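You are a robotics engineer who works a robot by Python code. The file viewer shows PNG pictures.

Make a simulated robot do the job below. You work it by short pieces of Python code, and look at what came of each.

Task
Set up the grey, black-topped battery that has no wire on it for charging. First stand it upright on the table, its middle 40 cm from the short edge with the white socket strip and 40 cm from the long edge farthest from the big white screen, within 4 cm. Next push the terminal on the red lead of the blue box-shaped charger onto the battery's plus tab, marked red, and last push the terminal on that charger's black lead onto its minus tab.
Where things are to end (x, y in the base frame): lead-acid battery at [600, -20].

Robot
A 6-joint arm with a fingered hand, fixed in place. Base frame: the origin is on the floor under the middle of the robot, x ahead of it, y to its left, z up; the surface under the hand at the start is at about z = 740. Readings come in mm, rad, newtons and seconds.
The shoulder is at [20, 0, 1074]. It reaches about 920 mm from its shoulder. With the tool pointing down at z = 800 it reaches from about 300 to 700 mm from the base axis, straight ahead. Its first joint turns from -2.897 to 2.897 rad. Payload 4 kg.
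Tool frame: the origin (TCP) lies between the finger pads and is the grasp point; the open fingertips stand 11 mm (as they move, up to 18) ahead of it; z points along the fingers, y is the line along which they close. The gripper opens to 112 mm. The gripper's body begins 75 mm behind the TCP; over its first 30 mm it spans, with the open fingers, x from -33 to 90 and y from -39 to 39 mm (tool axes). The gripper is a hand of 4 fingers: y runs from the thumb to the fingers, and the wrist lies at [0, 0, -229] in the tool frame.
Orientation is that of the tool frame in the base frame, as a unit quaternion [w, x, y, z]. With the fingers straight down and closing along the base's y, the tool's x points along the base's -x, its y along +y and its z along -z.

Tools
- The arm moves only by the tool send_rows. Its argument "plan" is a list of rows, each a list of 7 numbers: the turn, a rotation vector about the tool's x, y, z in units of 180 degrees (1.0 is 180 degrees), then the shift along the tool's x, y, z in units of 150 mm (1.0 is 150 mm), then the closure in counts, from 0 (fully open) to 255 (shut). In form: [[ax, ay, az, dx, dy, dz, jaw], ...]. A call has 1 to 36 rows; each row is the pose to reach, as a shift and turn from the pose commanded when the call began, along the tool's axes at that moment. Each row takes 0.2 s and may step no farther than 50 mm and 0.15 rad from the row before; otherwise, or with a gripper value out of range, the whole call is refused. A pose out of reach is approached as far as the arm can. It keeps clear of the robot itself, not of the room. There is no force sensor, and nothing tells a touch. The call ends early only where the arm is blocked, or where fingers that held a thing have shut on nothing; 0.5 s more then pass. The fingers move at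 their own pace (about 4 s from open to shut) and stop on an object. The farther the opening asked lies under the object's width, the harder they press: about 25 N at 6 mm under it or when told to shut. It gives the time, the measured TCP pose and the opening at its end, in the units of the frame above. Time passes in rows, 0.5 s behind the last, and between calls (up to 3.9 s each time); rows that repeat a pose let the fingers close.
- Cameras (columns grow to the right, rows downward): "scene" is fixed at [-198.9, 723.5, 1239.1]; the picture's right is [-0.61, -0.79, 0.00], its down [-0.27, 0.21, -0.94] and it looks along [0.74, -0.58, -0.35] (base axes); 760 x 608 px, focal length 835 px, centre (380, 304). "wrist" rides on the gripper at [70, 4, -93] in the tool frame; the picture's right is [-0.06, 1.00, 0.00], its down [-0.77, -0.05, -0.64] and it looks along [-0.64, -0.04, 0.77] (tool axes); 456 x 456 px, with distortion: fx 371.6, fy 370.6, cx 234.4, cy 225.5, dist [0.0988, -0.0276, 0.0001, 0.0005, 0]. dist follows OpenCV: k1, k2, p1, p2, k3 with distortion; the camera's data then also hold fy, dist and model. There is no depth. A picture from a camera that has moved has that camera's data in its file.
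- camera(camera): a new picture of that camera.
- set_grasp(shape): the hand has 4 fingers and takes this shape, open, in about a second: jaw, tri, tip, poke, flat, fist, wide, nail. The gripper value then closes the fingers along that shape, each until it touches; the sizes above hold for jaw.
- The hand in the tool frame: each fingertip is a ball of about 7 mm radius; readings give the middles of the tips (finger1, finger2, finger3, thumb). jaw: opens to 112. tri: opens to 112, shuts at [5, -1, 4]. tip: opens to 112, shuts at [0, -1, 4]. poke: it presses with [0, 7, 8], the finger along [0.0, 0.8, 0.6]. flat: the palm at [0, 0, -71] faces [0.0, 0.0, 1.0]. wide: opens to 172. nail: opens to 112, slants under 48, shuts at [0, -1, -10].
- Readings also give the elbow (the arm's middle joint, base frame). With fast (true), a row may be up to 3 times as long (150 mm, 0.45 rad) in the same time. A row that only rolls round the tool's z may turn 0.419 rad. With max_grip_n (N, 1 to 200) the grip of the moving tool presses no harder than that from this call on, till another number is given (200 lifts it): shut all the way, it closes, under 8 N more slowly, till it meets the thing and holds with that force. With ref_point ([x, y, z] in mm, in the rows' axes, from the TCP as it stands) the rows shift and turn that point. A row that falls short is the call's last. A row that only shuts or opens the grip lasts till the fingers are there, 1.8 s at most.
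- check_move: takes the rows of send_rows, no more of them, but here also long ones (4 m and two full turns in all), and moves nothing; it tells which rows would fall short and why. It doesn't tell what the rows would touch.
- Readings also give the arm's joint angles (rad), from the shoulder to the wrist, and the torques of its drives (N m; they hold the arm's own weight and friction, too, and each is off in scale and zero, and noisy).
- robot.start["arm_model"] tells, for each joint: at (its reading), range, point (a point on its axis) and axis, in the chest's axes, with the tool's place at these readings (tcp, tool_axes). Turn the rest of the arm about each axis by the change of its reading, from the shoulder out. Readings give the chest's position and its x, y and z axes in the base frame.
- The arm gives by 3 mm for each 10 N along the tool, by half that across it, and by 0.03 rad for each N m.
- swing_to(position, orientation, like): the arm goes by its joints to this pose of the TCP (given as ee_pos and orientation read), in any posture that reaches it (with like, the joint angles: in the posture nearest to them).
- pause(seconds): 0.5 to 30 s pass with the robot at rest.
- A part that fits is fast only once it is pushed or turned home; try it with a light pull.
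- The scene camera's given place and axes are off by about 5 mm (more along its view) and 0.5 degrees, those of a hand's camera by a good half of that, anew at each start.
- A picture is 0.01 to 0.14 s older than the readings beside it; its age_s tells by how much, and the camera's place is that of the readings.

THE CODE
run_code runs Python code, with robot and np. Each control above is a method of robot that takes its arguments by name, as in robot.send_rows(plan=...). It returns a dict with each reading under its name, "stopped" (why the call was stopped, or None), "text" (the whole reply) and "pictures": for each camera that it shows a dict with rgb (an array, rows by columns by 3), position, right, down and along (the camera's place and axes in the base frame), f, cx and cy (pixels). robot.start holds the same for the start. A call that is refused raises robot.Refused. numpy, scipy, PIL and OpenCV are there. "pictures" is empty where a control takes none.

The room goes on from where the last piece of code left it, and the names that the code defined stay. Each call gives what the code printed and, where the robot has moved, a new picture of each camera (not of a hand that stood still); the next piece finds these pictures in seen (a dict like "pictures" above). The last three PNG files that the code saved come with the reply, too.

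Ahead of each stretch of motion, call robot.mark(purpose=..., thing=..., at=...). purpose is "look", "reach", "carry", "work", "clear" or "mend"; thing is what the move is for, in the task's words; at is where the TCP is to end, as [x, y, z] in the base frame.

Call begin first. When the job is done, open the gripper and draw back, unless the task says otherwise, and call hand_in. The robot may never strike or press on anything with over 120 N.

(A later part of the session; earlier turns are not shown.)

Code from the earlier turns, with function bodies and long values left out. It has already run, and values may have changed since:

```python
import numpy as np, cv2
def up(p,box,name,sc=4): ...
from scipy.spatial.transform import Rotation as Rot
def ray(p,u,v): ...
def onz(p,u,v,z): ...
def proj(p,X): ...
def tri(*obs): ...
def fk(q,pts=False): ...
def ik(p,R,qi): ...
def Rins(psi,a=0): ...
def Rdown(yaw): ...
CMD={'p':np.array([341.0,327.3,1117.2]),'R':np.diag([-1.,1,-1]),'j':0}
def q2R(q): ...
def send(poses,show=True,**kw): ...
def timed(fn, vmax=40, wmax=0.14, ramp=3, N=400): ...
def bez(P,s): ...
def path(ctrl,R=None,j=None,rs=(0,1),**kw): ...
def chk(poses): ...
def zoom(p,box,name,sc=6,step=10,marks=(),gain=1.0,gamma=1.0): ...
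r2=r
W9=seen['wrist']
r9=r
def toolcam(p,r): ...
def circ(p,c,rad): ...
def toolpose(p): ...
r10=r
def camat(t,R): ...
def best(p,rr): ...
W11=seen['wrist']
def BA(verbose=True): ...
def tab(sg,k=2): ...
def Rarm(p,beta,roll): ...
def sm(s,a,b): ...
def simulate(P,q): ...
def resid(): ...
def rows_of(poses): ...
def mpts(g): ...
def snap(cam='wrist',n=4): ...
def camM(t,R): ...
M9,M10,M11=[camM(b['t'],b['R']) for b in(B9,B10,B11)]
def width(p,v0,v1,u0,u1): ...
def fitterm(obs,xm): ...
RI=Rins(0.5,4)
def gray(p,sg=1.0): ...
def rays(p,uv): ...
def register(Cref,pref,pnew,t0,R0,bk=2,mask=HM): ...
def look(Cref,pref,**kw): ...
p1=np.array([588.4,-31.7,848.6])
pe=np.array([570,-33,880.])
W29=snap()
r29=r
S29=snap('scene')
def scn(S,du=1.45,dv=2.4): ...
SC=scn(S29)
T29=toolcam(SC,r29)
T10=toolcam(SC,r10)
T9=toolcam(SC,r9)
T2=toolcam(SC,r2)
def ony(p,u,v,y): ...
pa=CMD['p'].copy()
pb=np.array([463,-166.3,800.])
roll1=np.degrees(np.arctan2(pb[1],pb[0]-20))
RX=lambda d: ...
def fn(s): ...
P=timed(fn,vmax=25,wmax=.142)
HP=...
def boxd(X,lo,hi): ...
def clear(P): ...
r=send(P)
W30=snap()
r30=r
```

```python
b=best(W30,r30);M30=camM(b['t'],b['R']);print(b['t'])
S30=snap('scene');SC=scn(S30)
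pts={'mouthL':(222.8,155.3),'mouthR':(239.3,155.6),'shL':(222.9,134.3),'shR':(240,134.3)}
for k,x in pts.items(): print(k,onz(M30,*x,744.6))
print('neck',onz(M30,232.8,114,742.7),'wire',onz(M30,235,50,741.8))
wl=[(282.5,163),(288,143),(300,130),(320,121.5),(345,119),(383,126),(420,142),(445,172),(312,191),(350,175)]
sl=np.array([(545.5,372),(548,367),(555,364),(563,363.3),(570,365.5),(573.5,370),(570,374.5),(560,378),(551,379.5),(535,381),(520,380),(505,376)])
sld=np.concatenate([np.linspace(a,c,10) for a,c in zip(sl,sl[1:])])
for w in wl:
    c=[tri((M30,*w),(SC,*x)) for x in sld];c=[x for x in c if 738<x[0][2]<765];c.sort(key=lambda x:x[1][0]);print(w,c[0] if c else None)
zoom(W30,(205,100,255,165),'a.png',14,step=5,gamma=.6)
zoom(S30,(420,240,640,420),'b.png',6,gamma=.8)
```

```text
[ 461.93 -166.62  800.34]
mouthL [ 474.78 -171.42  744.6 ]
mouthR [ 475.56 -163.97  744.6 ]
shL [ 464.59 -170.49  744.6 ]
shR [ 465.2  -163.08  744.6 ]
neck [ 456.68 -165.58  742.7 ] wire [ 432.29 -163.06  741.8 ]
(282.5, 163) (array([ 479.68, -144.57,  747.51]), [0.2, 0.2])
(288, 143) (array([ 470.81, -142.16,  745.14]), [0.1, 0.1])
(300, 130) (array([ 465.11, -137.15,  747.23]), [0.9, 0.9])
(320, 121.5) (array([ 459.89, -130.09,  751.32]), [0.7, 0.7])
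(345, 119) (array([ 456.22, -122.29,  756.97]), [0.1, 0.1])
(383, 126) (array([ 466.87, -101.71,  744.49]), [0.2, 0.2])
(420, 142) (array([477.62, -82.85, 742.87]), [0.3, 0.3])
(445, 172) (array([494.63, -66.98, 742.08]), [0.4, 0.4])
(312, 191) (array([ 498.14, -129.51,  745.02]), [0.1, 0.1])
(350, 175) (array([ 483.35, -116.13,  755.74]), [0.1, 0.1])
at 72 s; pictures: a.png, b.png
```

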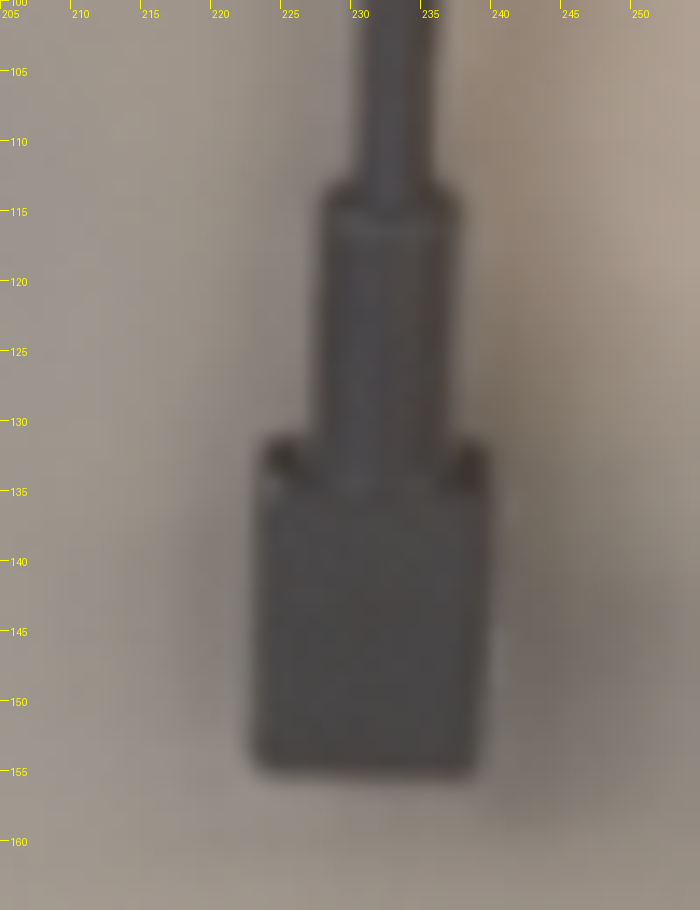

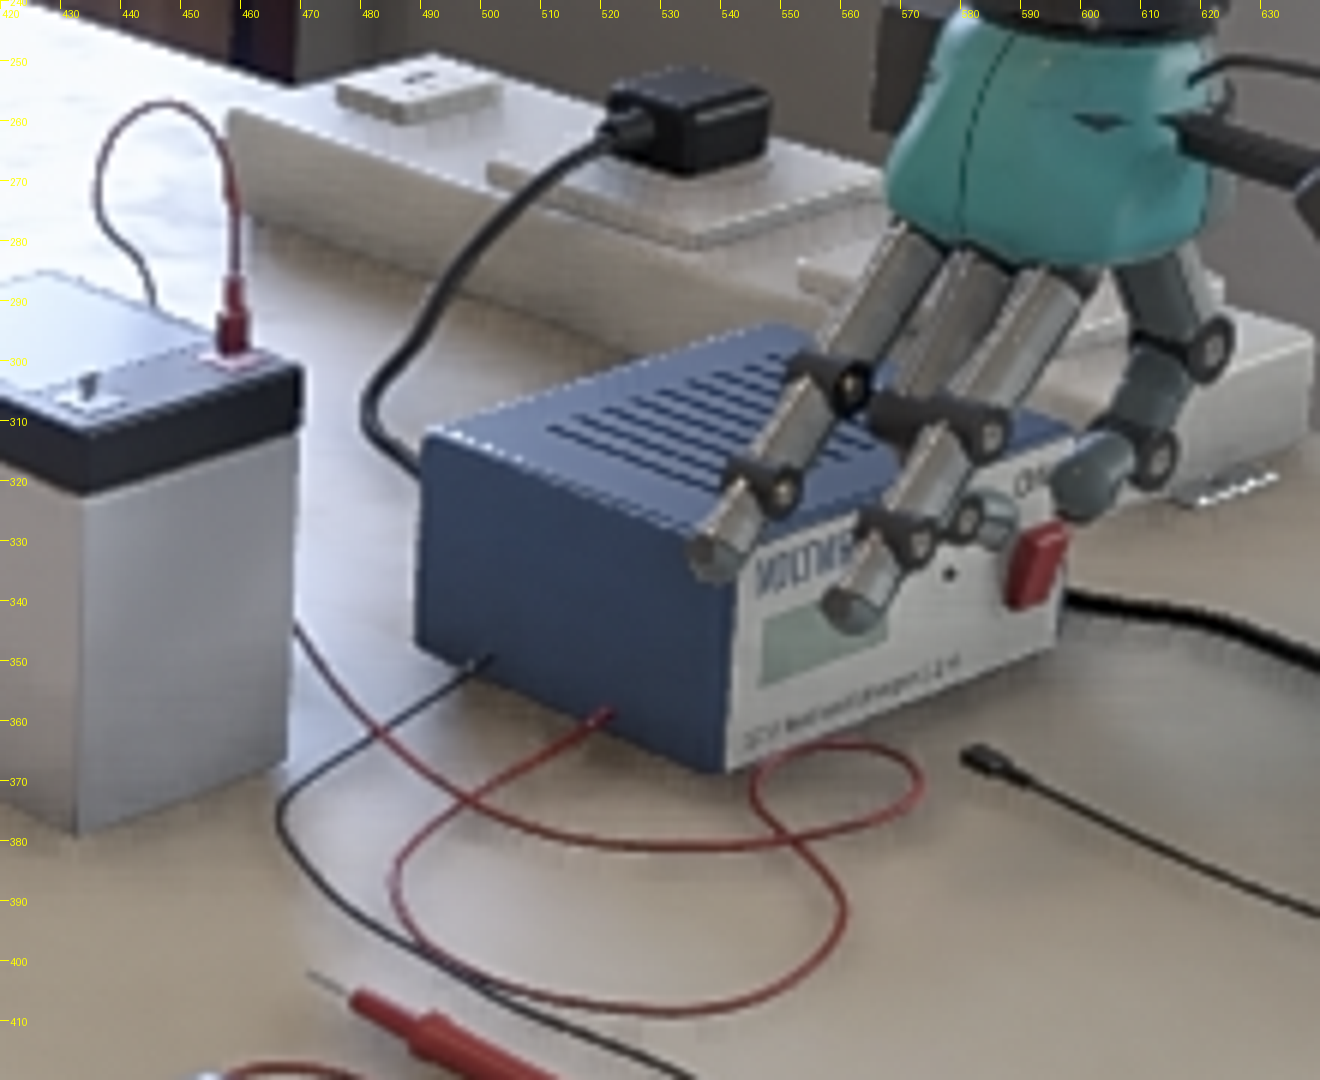

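```python
RB=RX(2)@Rdown(-2.5)
r=send(path([[465,-166.2,765],[466.8,-166.2,743]],RB,j=222,vmax=16))
W31=snap();r31=r;b=best(W31,r31);M31=camM(b['t'],b['R']);print(b['t'])
zoom(W31,(150,155,320,275),'a.png',8,gamma=.7,step=5)
S31=snap('scene');zoom(S31,(500,260,660,420),'b.png',6,gamma=.8)
```

```text
time_s: 73.5
ee_pos: [465.6, -166.5, 743.4]
orientation: [-0.002, 0.022, 1.0, 0.016]
gripper_width: 13.8
shape: nail
fingertips: [[19.4, 83.7, -7.2], [-0.1, 14.3, -9.2], [-19.3, 82.8, -7.1], [-0.1, -14.8, -10.7]]
joint angles: [0.375, 1.016, 0.0, 1.81, -0.031, 0.332, -1.892]
joint torques: [-0.15, -22.56, -0.5, -3.04, -0.09, -0.05, 0.22]
elbow: [348.9, -128.7, 1247.2]
joints allow a turn about the tool's z of: [4.887, -1.047]
chest position: [0.5, 0.1, 1073.6]
chest axes: [[1.0, 0.0, 0.0], [0.0, 1.0, 0.0], [0.0, 0.0, 1.0]]
cmd [ 466.8 -166.2  743. ] err [-1.2 -0.3  0.4] rot err deg [-0.16  0.19 -0.02]
[ 465.48 -165.57  743.29]
at 74 s; pictures: scene, wrist, a.png, b.png
```

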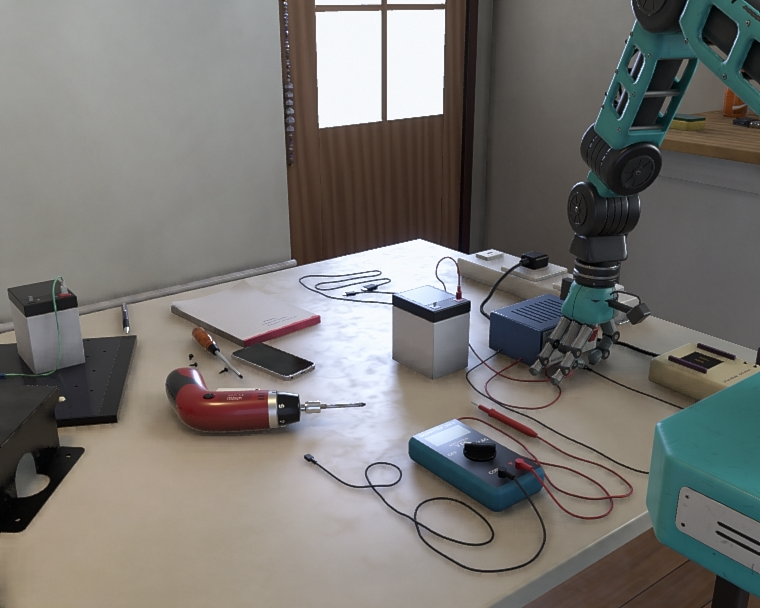

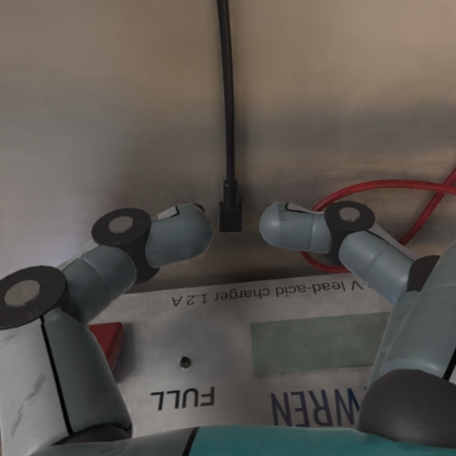

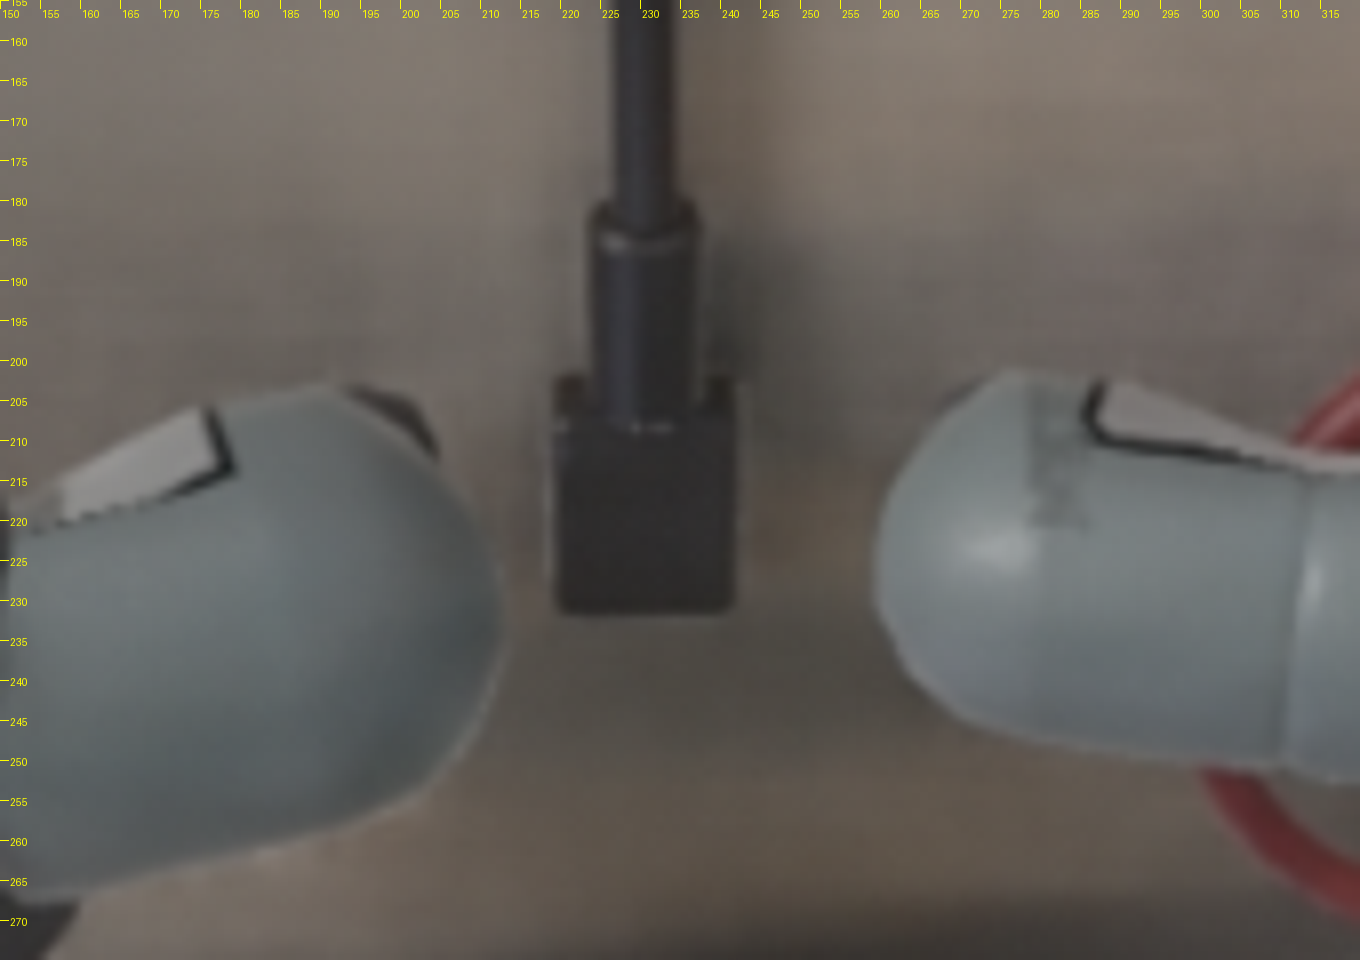

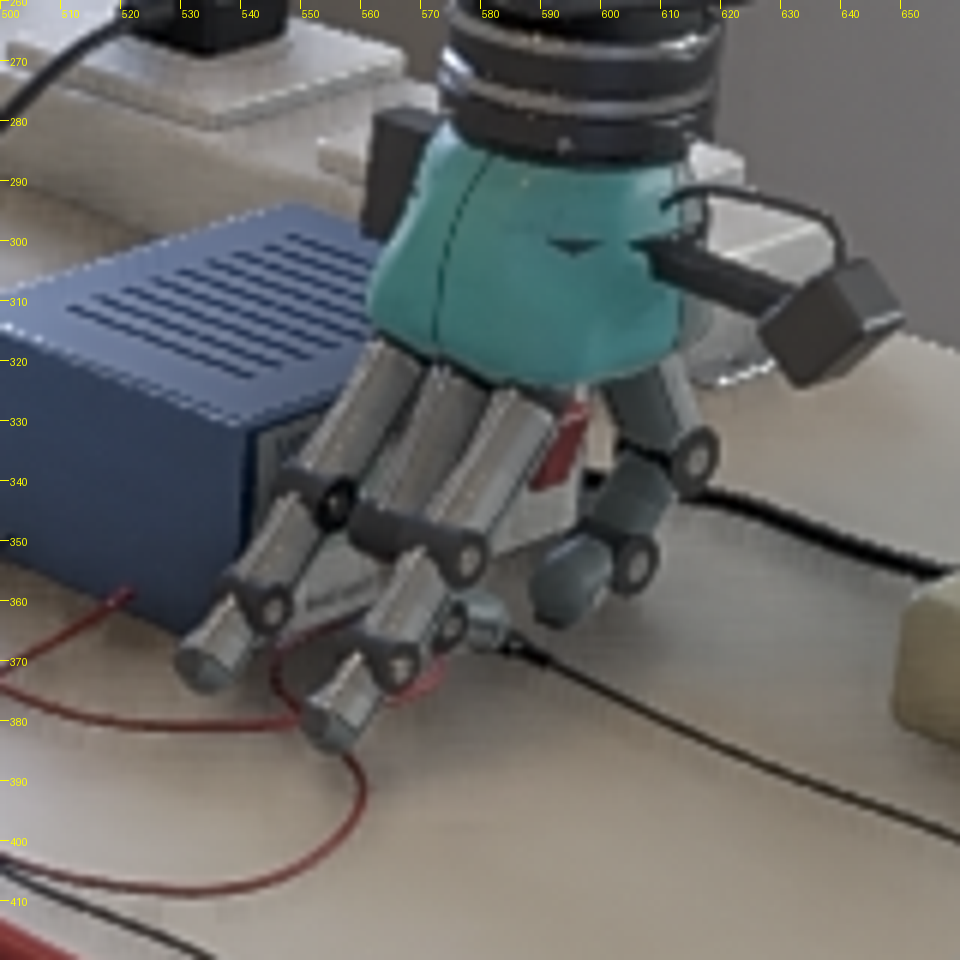

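```python
print(onz(M31,230.5,231.7,744.5),onz(M31,230.5,208.5,744.7))
r=send([(np.array(d),RB,222) for d in([467.8,-166.7,740.5],[468.2,-166.9,737.5],[468.2,-166.9,735.6])])
W32=snap();r32=r;b=best(W32,r32);M32=camM(b['t'],b['R']);print(b['t'])
zoom(W32,(150,155,320,275),'a.png',8,gamma=.7,step=5)
```

```text
[ 474.97 -168.6   744.5 ] [ 465.2  -167.47  744.7 ]
time_s: 74.6
ee_pos: [468.1, -166.1, 736.2]
orientation: [-0.002, 0.022, 1.0, 0.015]
gripper_width: 14.4
shape: nail
fingertips: [[19.4, 83.7, -7.2], [-0.1, 14.3, -9.2], [-19.3, 82.8, -7.1], [0.1, -14.8, -12.3]]
joint angles: [0.374, 1.035, 0.0, 1.794, -0.03, 0.326, -1.892]
joint torques: [0.45, -21.52, -0.32, -2.52, -0.16, -0.09, 0.16]
elbow: [346.6, -126.1, 1241.1]
joints allow a turn about the tool's z of: [4.887, -1.047]
chest position: [0.5, 0.1, 1073.6]
chest axes: [[1.0, 0.0, 0.0], [0.0, 1.0, 0.0], [0.0, 0.0, 1.0]]
cmd [ 468.2 -166.9  735.6] err [-0.1  0.8  0.6] rot err deg [-0.28  0.19 -0.02]
[ 468.25 -165.89  736.07]
at 75 s; pictures: scene, wrist, a.png
```

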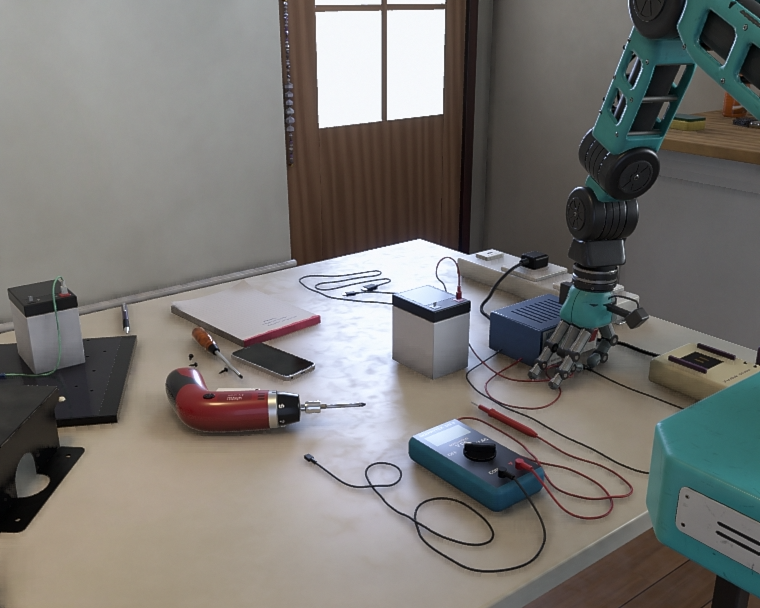

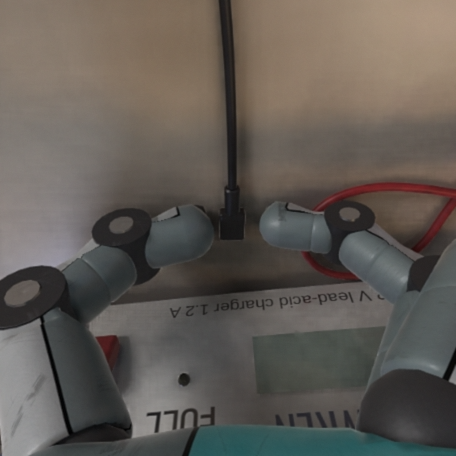

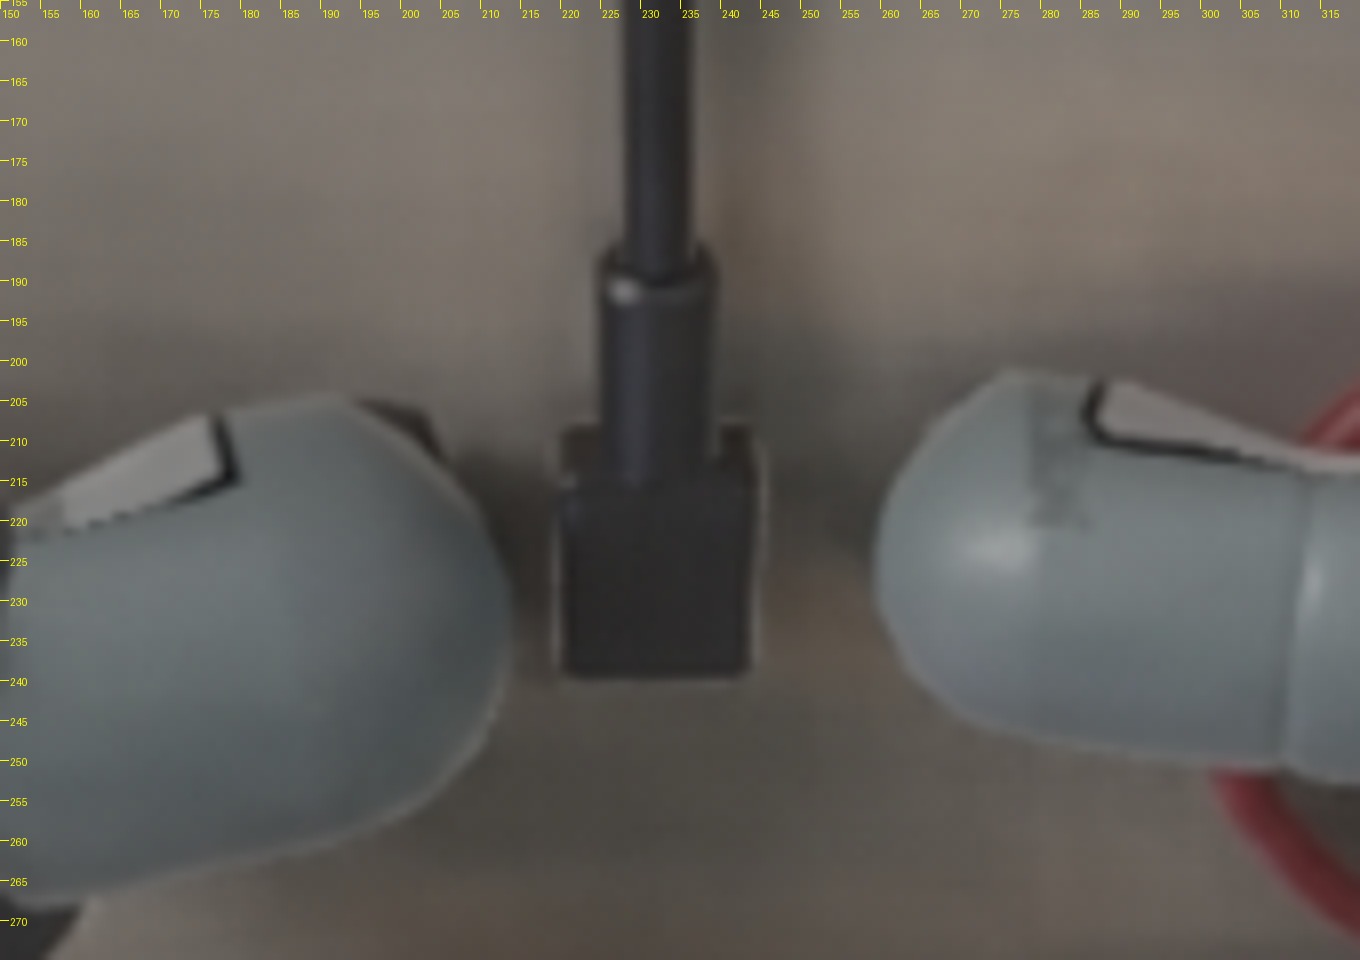

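```python
r=send([(np.array([467.8,-166.9,734.8]),RB,255)]*7,max_grip_n=5)
W33=snap();r33=r;b=best(W33,r33);M33=camM(b['t'],b['R']);print(b['t'])
zoom(W33,(150,155,320,275),'a.png',8,gamma=.6,step=5)
```

```text
time_s: 76.7
ee_pos: [468.7, -164.9, 737.5]
orientation: [0.0, 0.021, 0.999, 0.025]
gripper_width: 4.7
shape: nail
fingertips: [[18.6, 78.7, -4.6], [0.5, 6.7, -10.5], [-18.7, 79.6, -4.1], [0.7, -11.0, -11.9]]
joint angles: [0.382, 1.035, 0.0, 1.794, -0.047, 0.33, -1.895]
joint torques: [1.96, -20.52, -0.3, -2.53, 1.29, -0.22, 0.17]
elbow: [347.7, -129.1, 1243.1]
joints allow a turn about the tool's z of: [4.887, -1.047]
chest position: [0.4, 0.2, 1073.6]
chest axes: [[1.0, 0.0, 0.0001], [0.0, 1.0, -0.0001], [-0.0001, 0.0001, 1.0]]
cmd [ 467.8 -166.9  734.8] err [0.9 2.  2.7] rot err deg [ 0.87 -0.06  0.09]
[ 468.46 -164.59  736.76]
at 77 s; pictures: scene, wrist, a.png
```

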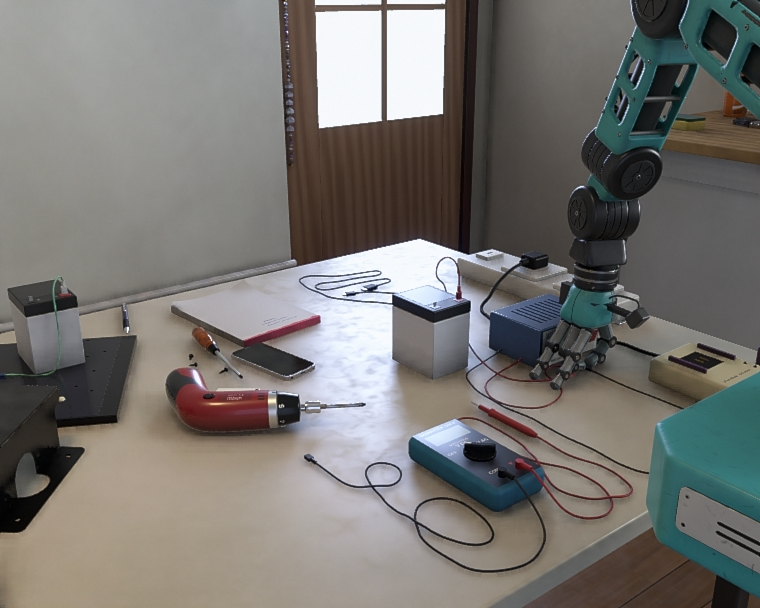

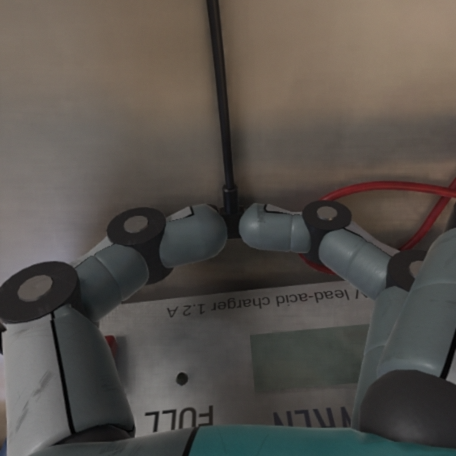

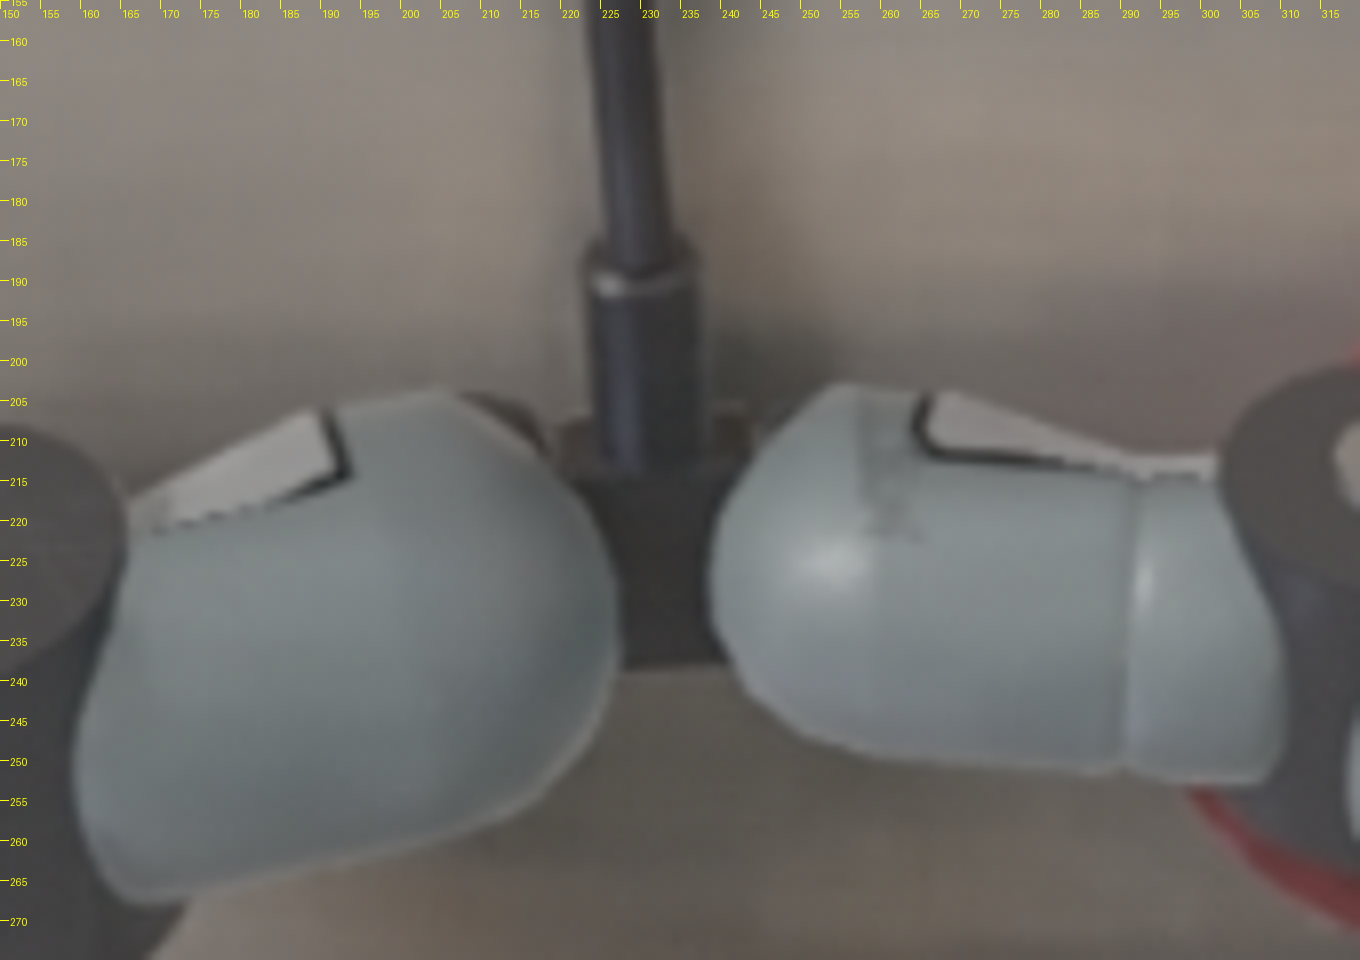

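```python
robot.mark(purpose='carry',thing='terminal on the black lead of the blue charger',at=[588,13,858])
p0=CMD['p'].copy()
r=send([(p0+[-z*.05,0,z],CMD['R'],255) for z in(4,11,19,27,35)],show=False)
pp=robot.camera(camera='wrist')['pictures']['wrist'];zoom(pp,(150,155,320,275),'b.png',8,gamma=.6,step=5)
p0=CMD['p'].copy()
r=send([(p0+[-z*.1,0,z],CMD['R'],255) for z in(4,8,12,16)],max_grip_n=12)
W34=snap();r34=r
zoom(W34,(150,155,320,275),'a.png',8,gamma=.6,step=5)
```

```text
time_s: 79.3
ee_pos: [464.7, -167.1, 785.8]
orientation: [0.0, 0.02, 1.0, 0.018]
gripper_width: 1.9
shape: nail
fingertips: [[19.0, 74.6, -1.2], [0.5, 6.7, -10.5], [-19.1, 69.4, 1.6], [0.1, -11.6, -11.5]]
joint angles: [0.38, 0.916, 0.0, 1.843, -0.035, 0.394, -1.897]
joint torques: [0.09, -21.77, -0.48, -3.47, -0.08, 0.1, 0.18]
elbow: [327.7, -122.4, 1280.3]
joints allow a turn about the tool's z of: [4.887, -1.047]
chest position: [0.5, 0.1, 1073.6]
chest axes: [[1.0, 0.0, 0.0], [0.0, 1.0, 0.0], [0.0, 0.0, 1.0]]
cmd [ 464.45 -166.9   785.8 ] err [ 0.25 -0.2   0.  ] rot err deg [ 0.06 -0.05  0.21]
at 79 s; pictures: scene, wrist, b.png, a.png
```

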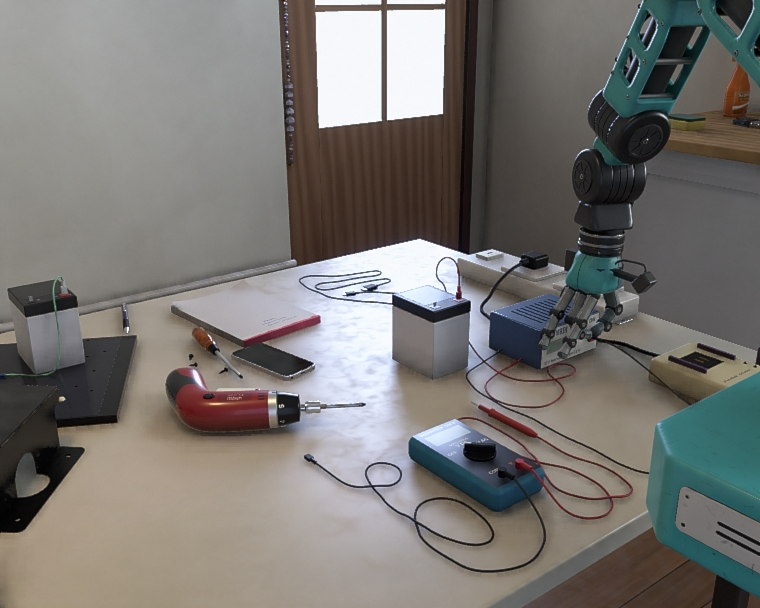

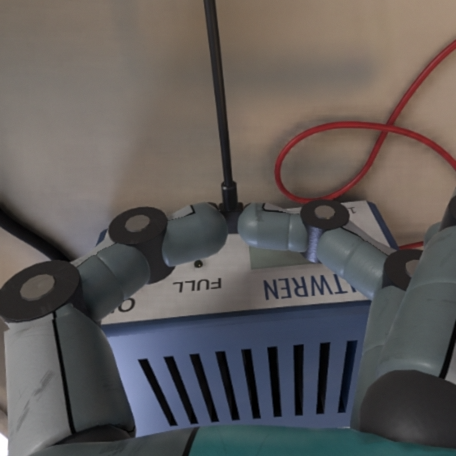

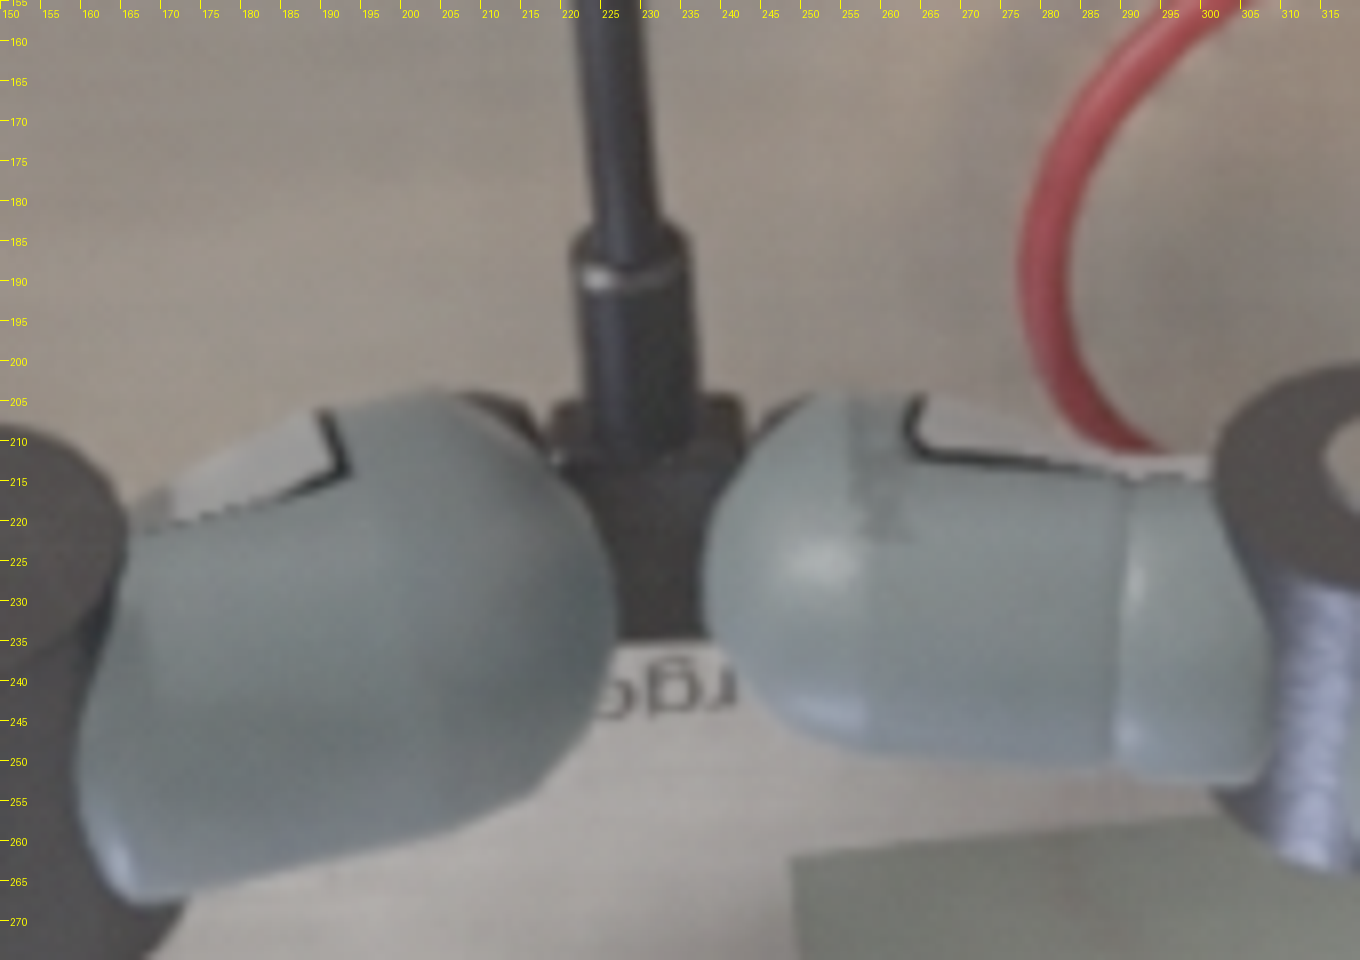

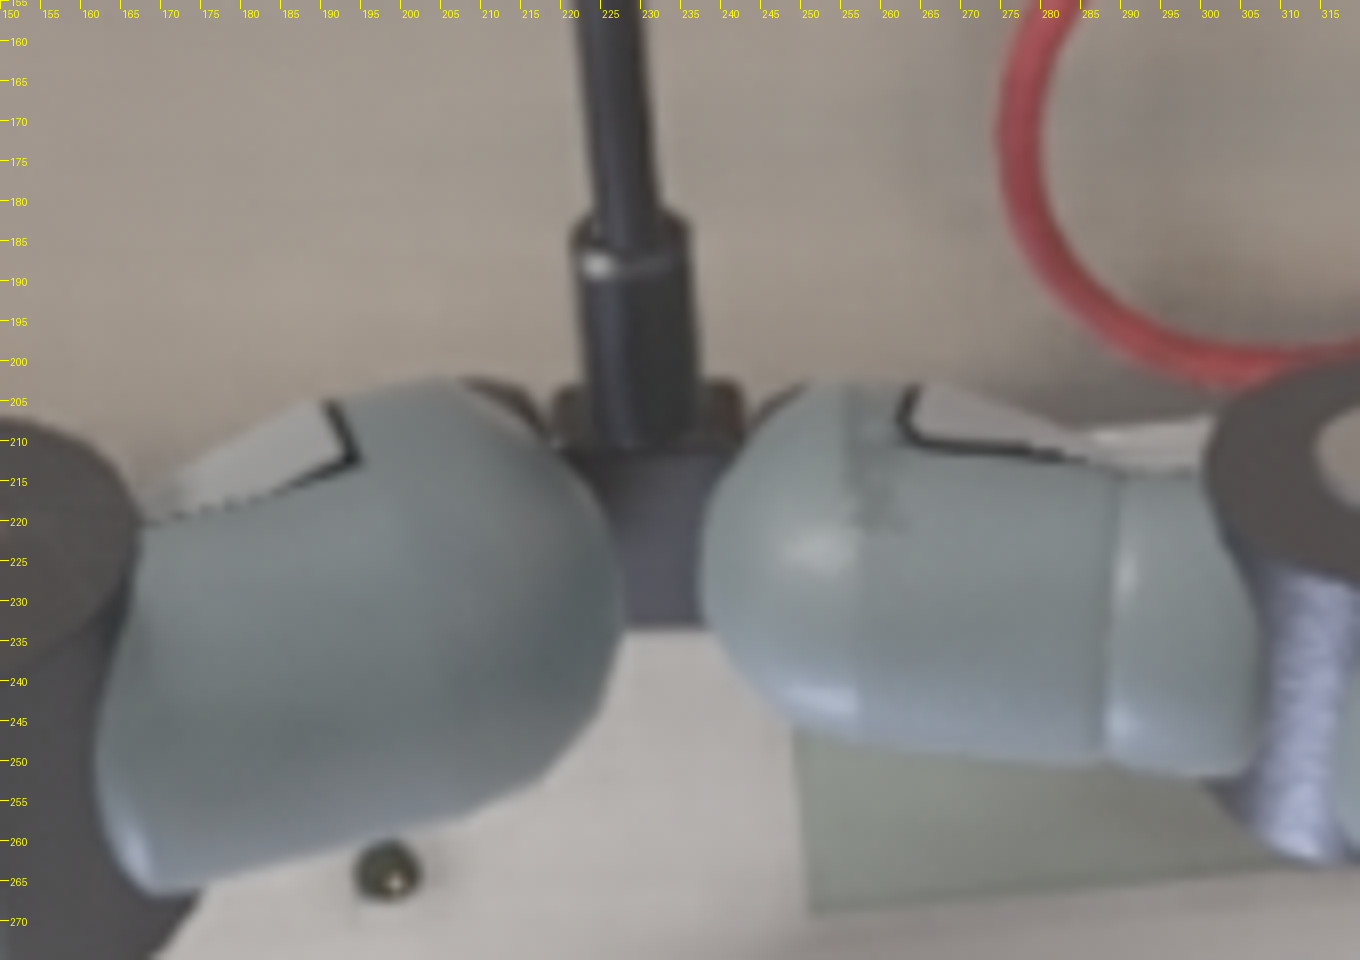

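```python
pa=CMD['p'].copy();pb=np.array([587,38,880.]);roll0=np.degrees(np.arctan2(pa[1],pa[0]-20))+2.5
print(Rot.from_matrix((RX(2)@Rarm(pa,0,roll0)).T@CMD['R']).magnitude())
def fn(s):
    p=bez([pa,pa+[-15,5,130],[450,-40,905],[480,85,895],[570,85,890],pb],s)
    return p,RX(2*(1-sm(s,0,.3)))@Rarm(p,86*sm(s,.25,.92),roll0+(180-roll0)*sm(s,.04,.78)),255
P=timed(fn,vmax=22,wmax=.142);print(len(P))
simulate(P,np.array(r['joint angles']));clear(P);chk(P)
```

```text
5.204288230191286e-17
32
[ 464. -166.  793.] [ 0.38  0.9   0.    1.85 -0.04  0.4  -1.89] 0.0 wrist [ 464. -174. 1021.] cam [ 394. -162.  886.]
[ 462. -165.  807.] [ 0.38  0.87  0.    1.87 -0.03  0.42 -1.89] 0.0 wrist [ 462. -172. 1036.] cam [ 392. -160.  900.]
[ 460. -159.  827.] [ 0.37  0.81  0.    1.89 -0.03  0.45 -1.87] 0.0 wrist [ 460. -166. 1056.] cam [ 390. -153.  920.]
[ 458. -149.  846.] [ 0.34  0.77  0.    1.91 -0.02  0.47 -1.77] 0.0 wrist [ 458. -154. 1075.] cam [ 389. -138.  939.]
[ 457. -135.  861.] [ 0.31  0.72  0.    1.93 -0.02  0.49 -1.61] 0.0 wrist [ 457. -138. 1090.] cam [ 390. -114.  954.]
[ 457. -122.  871.] [ 0.28  0.7   0.    1.95 -0.01  0.5  -1.45] 0.0 wrist [ 457. -124. 1100.] cam [394. -92. 964.]
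[ 457. -111.  877.] [ 0.25  0.68  0.    1.96 -0.    0.5  -1.28] 0.0 wrist [ 457. -112. 1106.] cam [399. -71. 970.]
[458. -99. 882.] [ 0.22  0.67  0.    1.97 -0.    0.51 -1.12] 0.0 wrist [ 458.  -99. 1111.] cam [406. -52. 975.]
[459. -88. 886.] [ 0.2   0.65  0.    1.98 -0.    0.49 -0.96] 0.0 wrist [ 456.  -88. 1115.] cam [413. -34. 978.]
[461. -78. 889.] [ 0.17  0.64  0.    2.    0.    0.46 -0.8 ] 0.0 wrist [ 452.  -76. 1117.] cam [420. -18. 979.]
[463. -68. 891.] [ 0.15  0.62  0.    2.03  0.    0.41 -0.64] 0.0 wrist [ 446.  -65. 1119.] cam [427.  -3. 980.]
[465. -58. 893.] [ 0.13  0.61  0.    2.06  0.    0.36 -0.49] 0.0 wrist [ 439.  -55. 1120.] cam [434.  11. 981.]
[467. -49. 894.] [ 0.11  0.59  0.    2.1   0.    0.29 -0.33] 0.0 wrist [ 431.  -45. 1120.] cam [441.  22. 982.]
[469. -40. 895.] [ 0.09  0.58  0.    2.13  0.    0.22 -0.18] 0.0 wrist [ 422.  -35. 1119.] cam [448.  32. 984.]
[472. -31. 896.] [ 0.07  0.57  0.    2.17  0.    0.14 -0.04] 0.0 wrist [ 413.  -27. 1117.] cam [455.  41. 986.]
[475. -22. 896.] [0.05 0.57 0.   2.2  0.   0.05 0.11] 0.0 wrist [ 404.  -19. 1114.] cam [461.  48. 988.]
[478. -14. 897.] [ 0.03  0.57  0.    2.24  0.   -0.04  0.25] 0.0 wrist [ 394.  -11. 1109.] cam [466.  53. 990.]
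[481.  -6. 897.] [ 0.01  0.57  0.    2.28  0.   -0.14  0.39] 0.0 wrist [ 384.   -5. 1104.] cam [470.  57. 993.]
[485.   2. 897.] [-0.    0.58  0.    2.31  0.   -0.25  0.53] 0.0 wrist [ 374.    1. 1097.] cam [474.  60. 996.]
[488.   9. 897.] [-0.02  0.59  0.    2.35  0.   -0.37  0.66] 0.0 wrist [ 365.    7. 1089.] cam [476.  62. 999.]
[492.  17. 896.] [-0.04  0.61  0.    2.38  0.   -0.49  0.79] 0.0 wrist [ 355.   12. 1079.] cam [ 478.   62. 1002.]
[497.  24. 896.] [-0.05  0.63  0.    2.41  0.   -0.62  0.92] 0.0 wrist [ 347.   16. 1068.] cam [ 478.   62. 1004.]
[502.  30. 895.] [-0.06  0.67  0.    2.43  0.   -0.75  1.05] 0.0 wrist [ 339.   20. 1056.] cam [ 478.   60. 1005.]
[507.  37. 895.] [-0.08  0.71  0.    2.45  0.   -0.9   1.17] 0.0 wrist [ 332.   24. 1041.] cam [ 477.   58. 1005.]
[513.  43. 894.] [-0.09  0.76  0.    2.46  0.   -1.04  1.28] 0.0 wrist [ 326.   27. 1025.] cam [ 475.   56. 1003.]
[520.  49. 893.] [-0.1   0.83  0.    2.46  0.   -1.2   1.39] 0.0 wrist [ 322.   30. 1006.] cam [474.  53. 999.]
[528.  55. 892.] [-0.11  0.9   0.    2.45 -0.01 -1.36  1.48] 0.0 wrist [320.  32. 984.] cam [472.  50. 993.]
[539.  59. 890.] [-0.11  0.98  0.    2.41 -0.   -1.53  1.56] 0.0 wrist [322.  35. 957.] cam [472.  48. 984.]
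[555.  62. 888.] [-0.11  1.08  0.    2.34 -0.   -1.69  1.57] 0.0 wrist [331.  36. 924.] cam [476.  48. 972.]
[575.  55. 884.] [-0.1   1.14  0.    2.25 -0.   -1.75  1.57] 0.0 wrist [348.  32. 900.] cam [488.  42. 961.]
[584.  44. 881.] [-0.08  1.15  0.    2.22 -0.   -1.73  1.57] 0.0 wrist [357.  26. 897.] cam [497.  33. 958.]
[587.  38. 880.] [-0.07  1.15  0.    2.21 -0.   -1.72  1.57] 0.0 wrist [359.  23. 896.] cam [500.  28. 956.]
charger [27, 35, 52, 69, 81, 88, 94, 99, 104, 109, 113, 118, 123, 128, 133, 137, 142, 143, 143, 142, 139, 136, 131, 126, 120, 115, 111, 109, 107, 99, 90, 84]
red term [104, 105, 104, 98, 88, 77, 67, 58, 50, 43, 38, 35, 33, 33, 34, 34, 36, 39, 43, 46, 49, 51, 52, 52, 51, 49, 45, 38, 25, 9, 1, 0]
32 every row is in reach
fingertips at the last pose, as now bent (base frame): [[592.0, -37.0, 899.0], [577.0, 30.0, 881.0], [591.0, -32.0, 861.0], [575.0, 48.0, 881.0]]
at 79 s; pictures: scene, wrist
```

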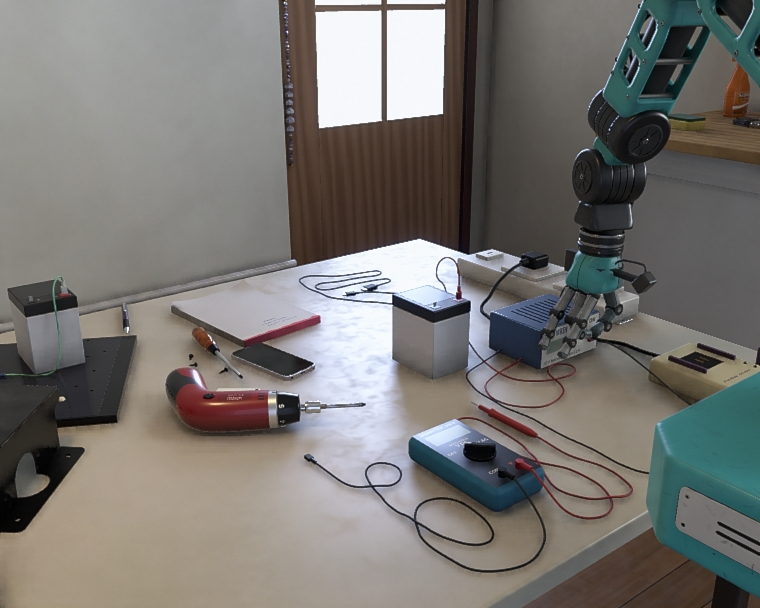

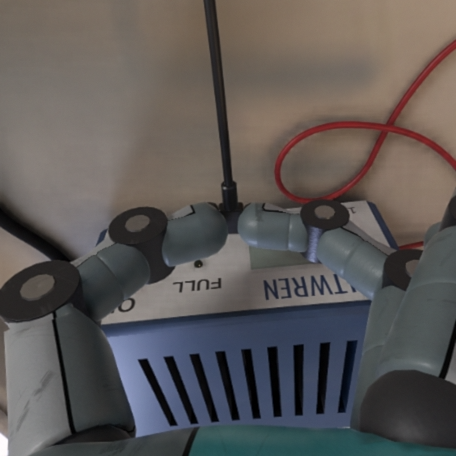

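```python
pb=np.array([560,22,887.])
def fn(s):
    p=bez([pa,pa+[-15,5,130],[450,-50,905],[480,40,897],[525,35,892],pb],s)
    return p,RX(2*(1-sm(s,0,.3)))@Rarm(p,86*sm(s,.25,1),roll0+(180-roll0)*sm(s,.04,.83)),255
P=timed(fn,vmax=22,wmax=.142);print(len(P))
simulate(P[::2]+P[-1:],np.array(r['joint angles']));clear(P);chk(P)
r=send(P,max_grip_n=18)
W35=snap();r35=r;S35=snap('scene')
zoom(W35,(150,155,320,275),'b.png',8,gamma=.6,step=5)
zoom(S35,(370,180,690,500),'a.png',4,step=20,gamma=.8)
```

```text
31
[ 464. -166.  793.] [ 0.38  0.9   0.    1.85 -0.04  0.4  -1.89] 0.0 wrist [ 464. -174. 1022.] cam [ 394. -162.  886.]
[ 460. -159.  828.] [ 0.37  0.81  0.    1.89 -0.03  0.45 -1.87] 0.0 wrist [ 460. -166. 1057.] cam [ 390. -154.  921.]
[ 457. -136.  864.] [ 0.31  0.72  0.    1.93 -0.01  0.49 -1.62] 0.0 wrist [ 457. -139. 1092.] cam [ 390. -115.  956.]
[ 457. -113.  880.] [ 0.25  0.68  0.    1.96 -0.    0.51 -1.29] 0.0 wrist [ 457. -114. 1109.] cam [399. -73. 973.]
[459. -92. 888.] [ 0.21  0.64  0.    1.99  0.    0.48 -0.96] 0.0 wrist [ 453.  -91. 1117.] cam [412. -38. 979.]
[462. -74. 893.] [ 0.17  0.61  0.    2.04  0.    0.4  -0.64] 0.0 wrist [ 442.  -71. 1121.] cam [426.  -9. 982.]
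[465. -57. 896.] [ 0.13  0.59  0.    2.11  0.    0.28 -0.34] 0.0 wrist [ 427.  -52. 1121.] cam [440.  14. 984.]
[470. -42. 897.] [ 0.09  0.57  0.    2.18  0.    0.13 -0.04] 0.0 wrist [ 409.  -37. 1118.] cam [453.  30. 987.]
[475. -28. 898.] [ 0.06  0.56  0.    2.25  0.   -0.05  0.25] 0.0 wrist [ 389.  -23. 1110.] cam [464.  39. 992.]
[480. -15. 898.] [ 0.03  0.57  0.    2.33  0.   -0.26  0.53] 0.0 wrist [ 370.  -12. 1098.] cam [472.  43. 998.]
[487.  -4. 897.] [ 0.01  0.6   0.    2.4   0.   -0.49  0.8 ] 0.0 wrist [ 350.   -3. 1081.] cam [ 475.   42. 1003.]
[494.   7. 896.] [-0.01  0.66  0.    2.46  0.   -0.76  1.05] 0.0 wrist [ 332.    4. 1058.] cam [ 473.   37. 1006.]
[503.  16. 895.] [-0.03  0.75  0.    2.5   0.   -1.06  1.29] 0.0 wrist [ 317.   10. 1028.] cam [ 468.   30. 1005.]
[516.  24. 893.] [-0.05  0.89  0.    2.5  -0.   -1.39  1.5 ] 0.0 wrist [308.  14. 987.] cam [461.  22. 995.]
[540.  27. 890.] [-0.05  1.08  0.    2.4  -0.   -1.75  1.57] 0.0 wrist [314.  15. 926.] cam [460.  19. 974.]
[560.  22. 887.] [-0.04  1.14  0.    2.31 -0.   -1.81  1.57] 0.0 wrist [332.  13. 903.] cam [473.  14. 963.]
[560.  22. 887.] [-0.04  1.14  0.    2.31 -0.   -1.81  1.57] 0.0 wrist [332.  13. 903.] cam [473.  14. 963.]
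charger [27, 35, 52, 70, 83, 90, 96, 101, 105, 109, 113, 117, 121, 125, 128, 132, 135, 137, 139, 137, 134, 129, 123, 117, 109, 102, 94, 89, 86, 82, 80]
red term [104, 105, 104, 99, 88, 77, 67, 58, 50, 44, 39, 36, 36, 38, 36, 37, 40, 44, 48, 52, 56, 59, 62, 64, 65, 65, 63, 58, 47, 37, 32]
31 every row is in reach
fingertips at the last pose, as now bent (base frame): [[563.0, -53.0, 906.0], [550.0, 15.0, 888.0], [562.0, -48.0, 868.0], [549.0, 33.0, 888.0]]
time_s: 85.9
ee_pos: [558.0, 22.2, 888.0]
orientation: [-0.015, 0.729, 0.017, 0.684]
gripper_width: 0.8
shape: nail
fingertips: [[19.0, 74.6, -1.2], [-0.5, 6.4, -8.9], [-18.5, 64.7, 3.0], [-0.1, -9.8, -11.6]]
joint angles: [-0.042, 1.141, 0.0, 2.313, 0.012, -1.817, 1.583]
joint torques: [0.39, -21.25, -0.32, 0.1, -0.03, -0.71, 0.13]
elbow: [388.4, 14.4, 1201.3]
joints allow a turn about the tool's z of: [1.396, -4.538]
chest position: [0.5, 0.1, 1073.6]
chest axes: [[1.0, 0.0, 0.0], [0.0, 1.0, 0.0], [0.0, 0.0, 1.0]]
cmd [560.  22. 887.] err [-2.   0.2  1. ] rot err deg [-0.06 -0.35  0.26]
at 86 s; pictures: scene, wrist, b.png, a.png
```

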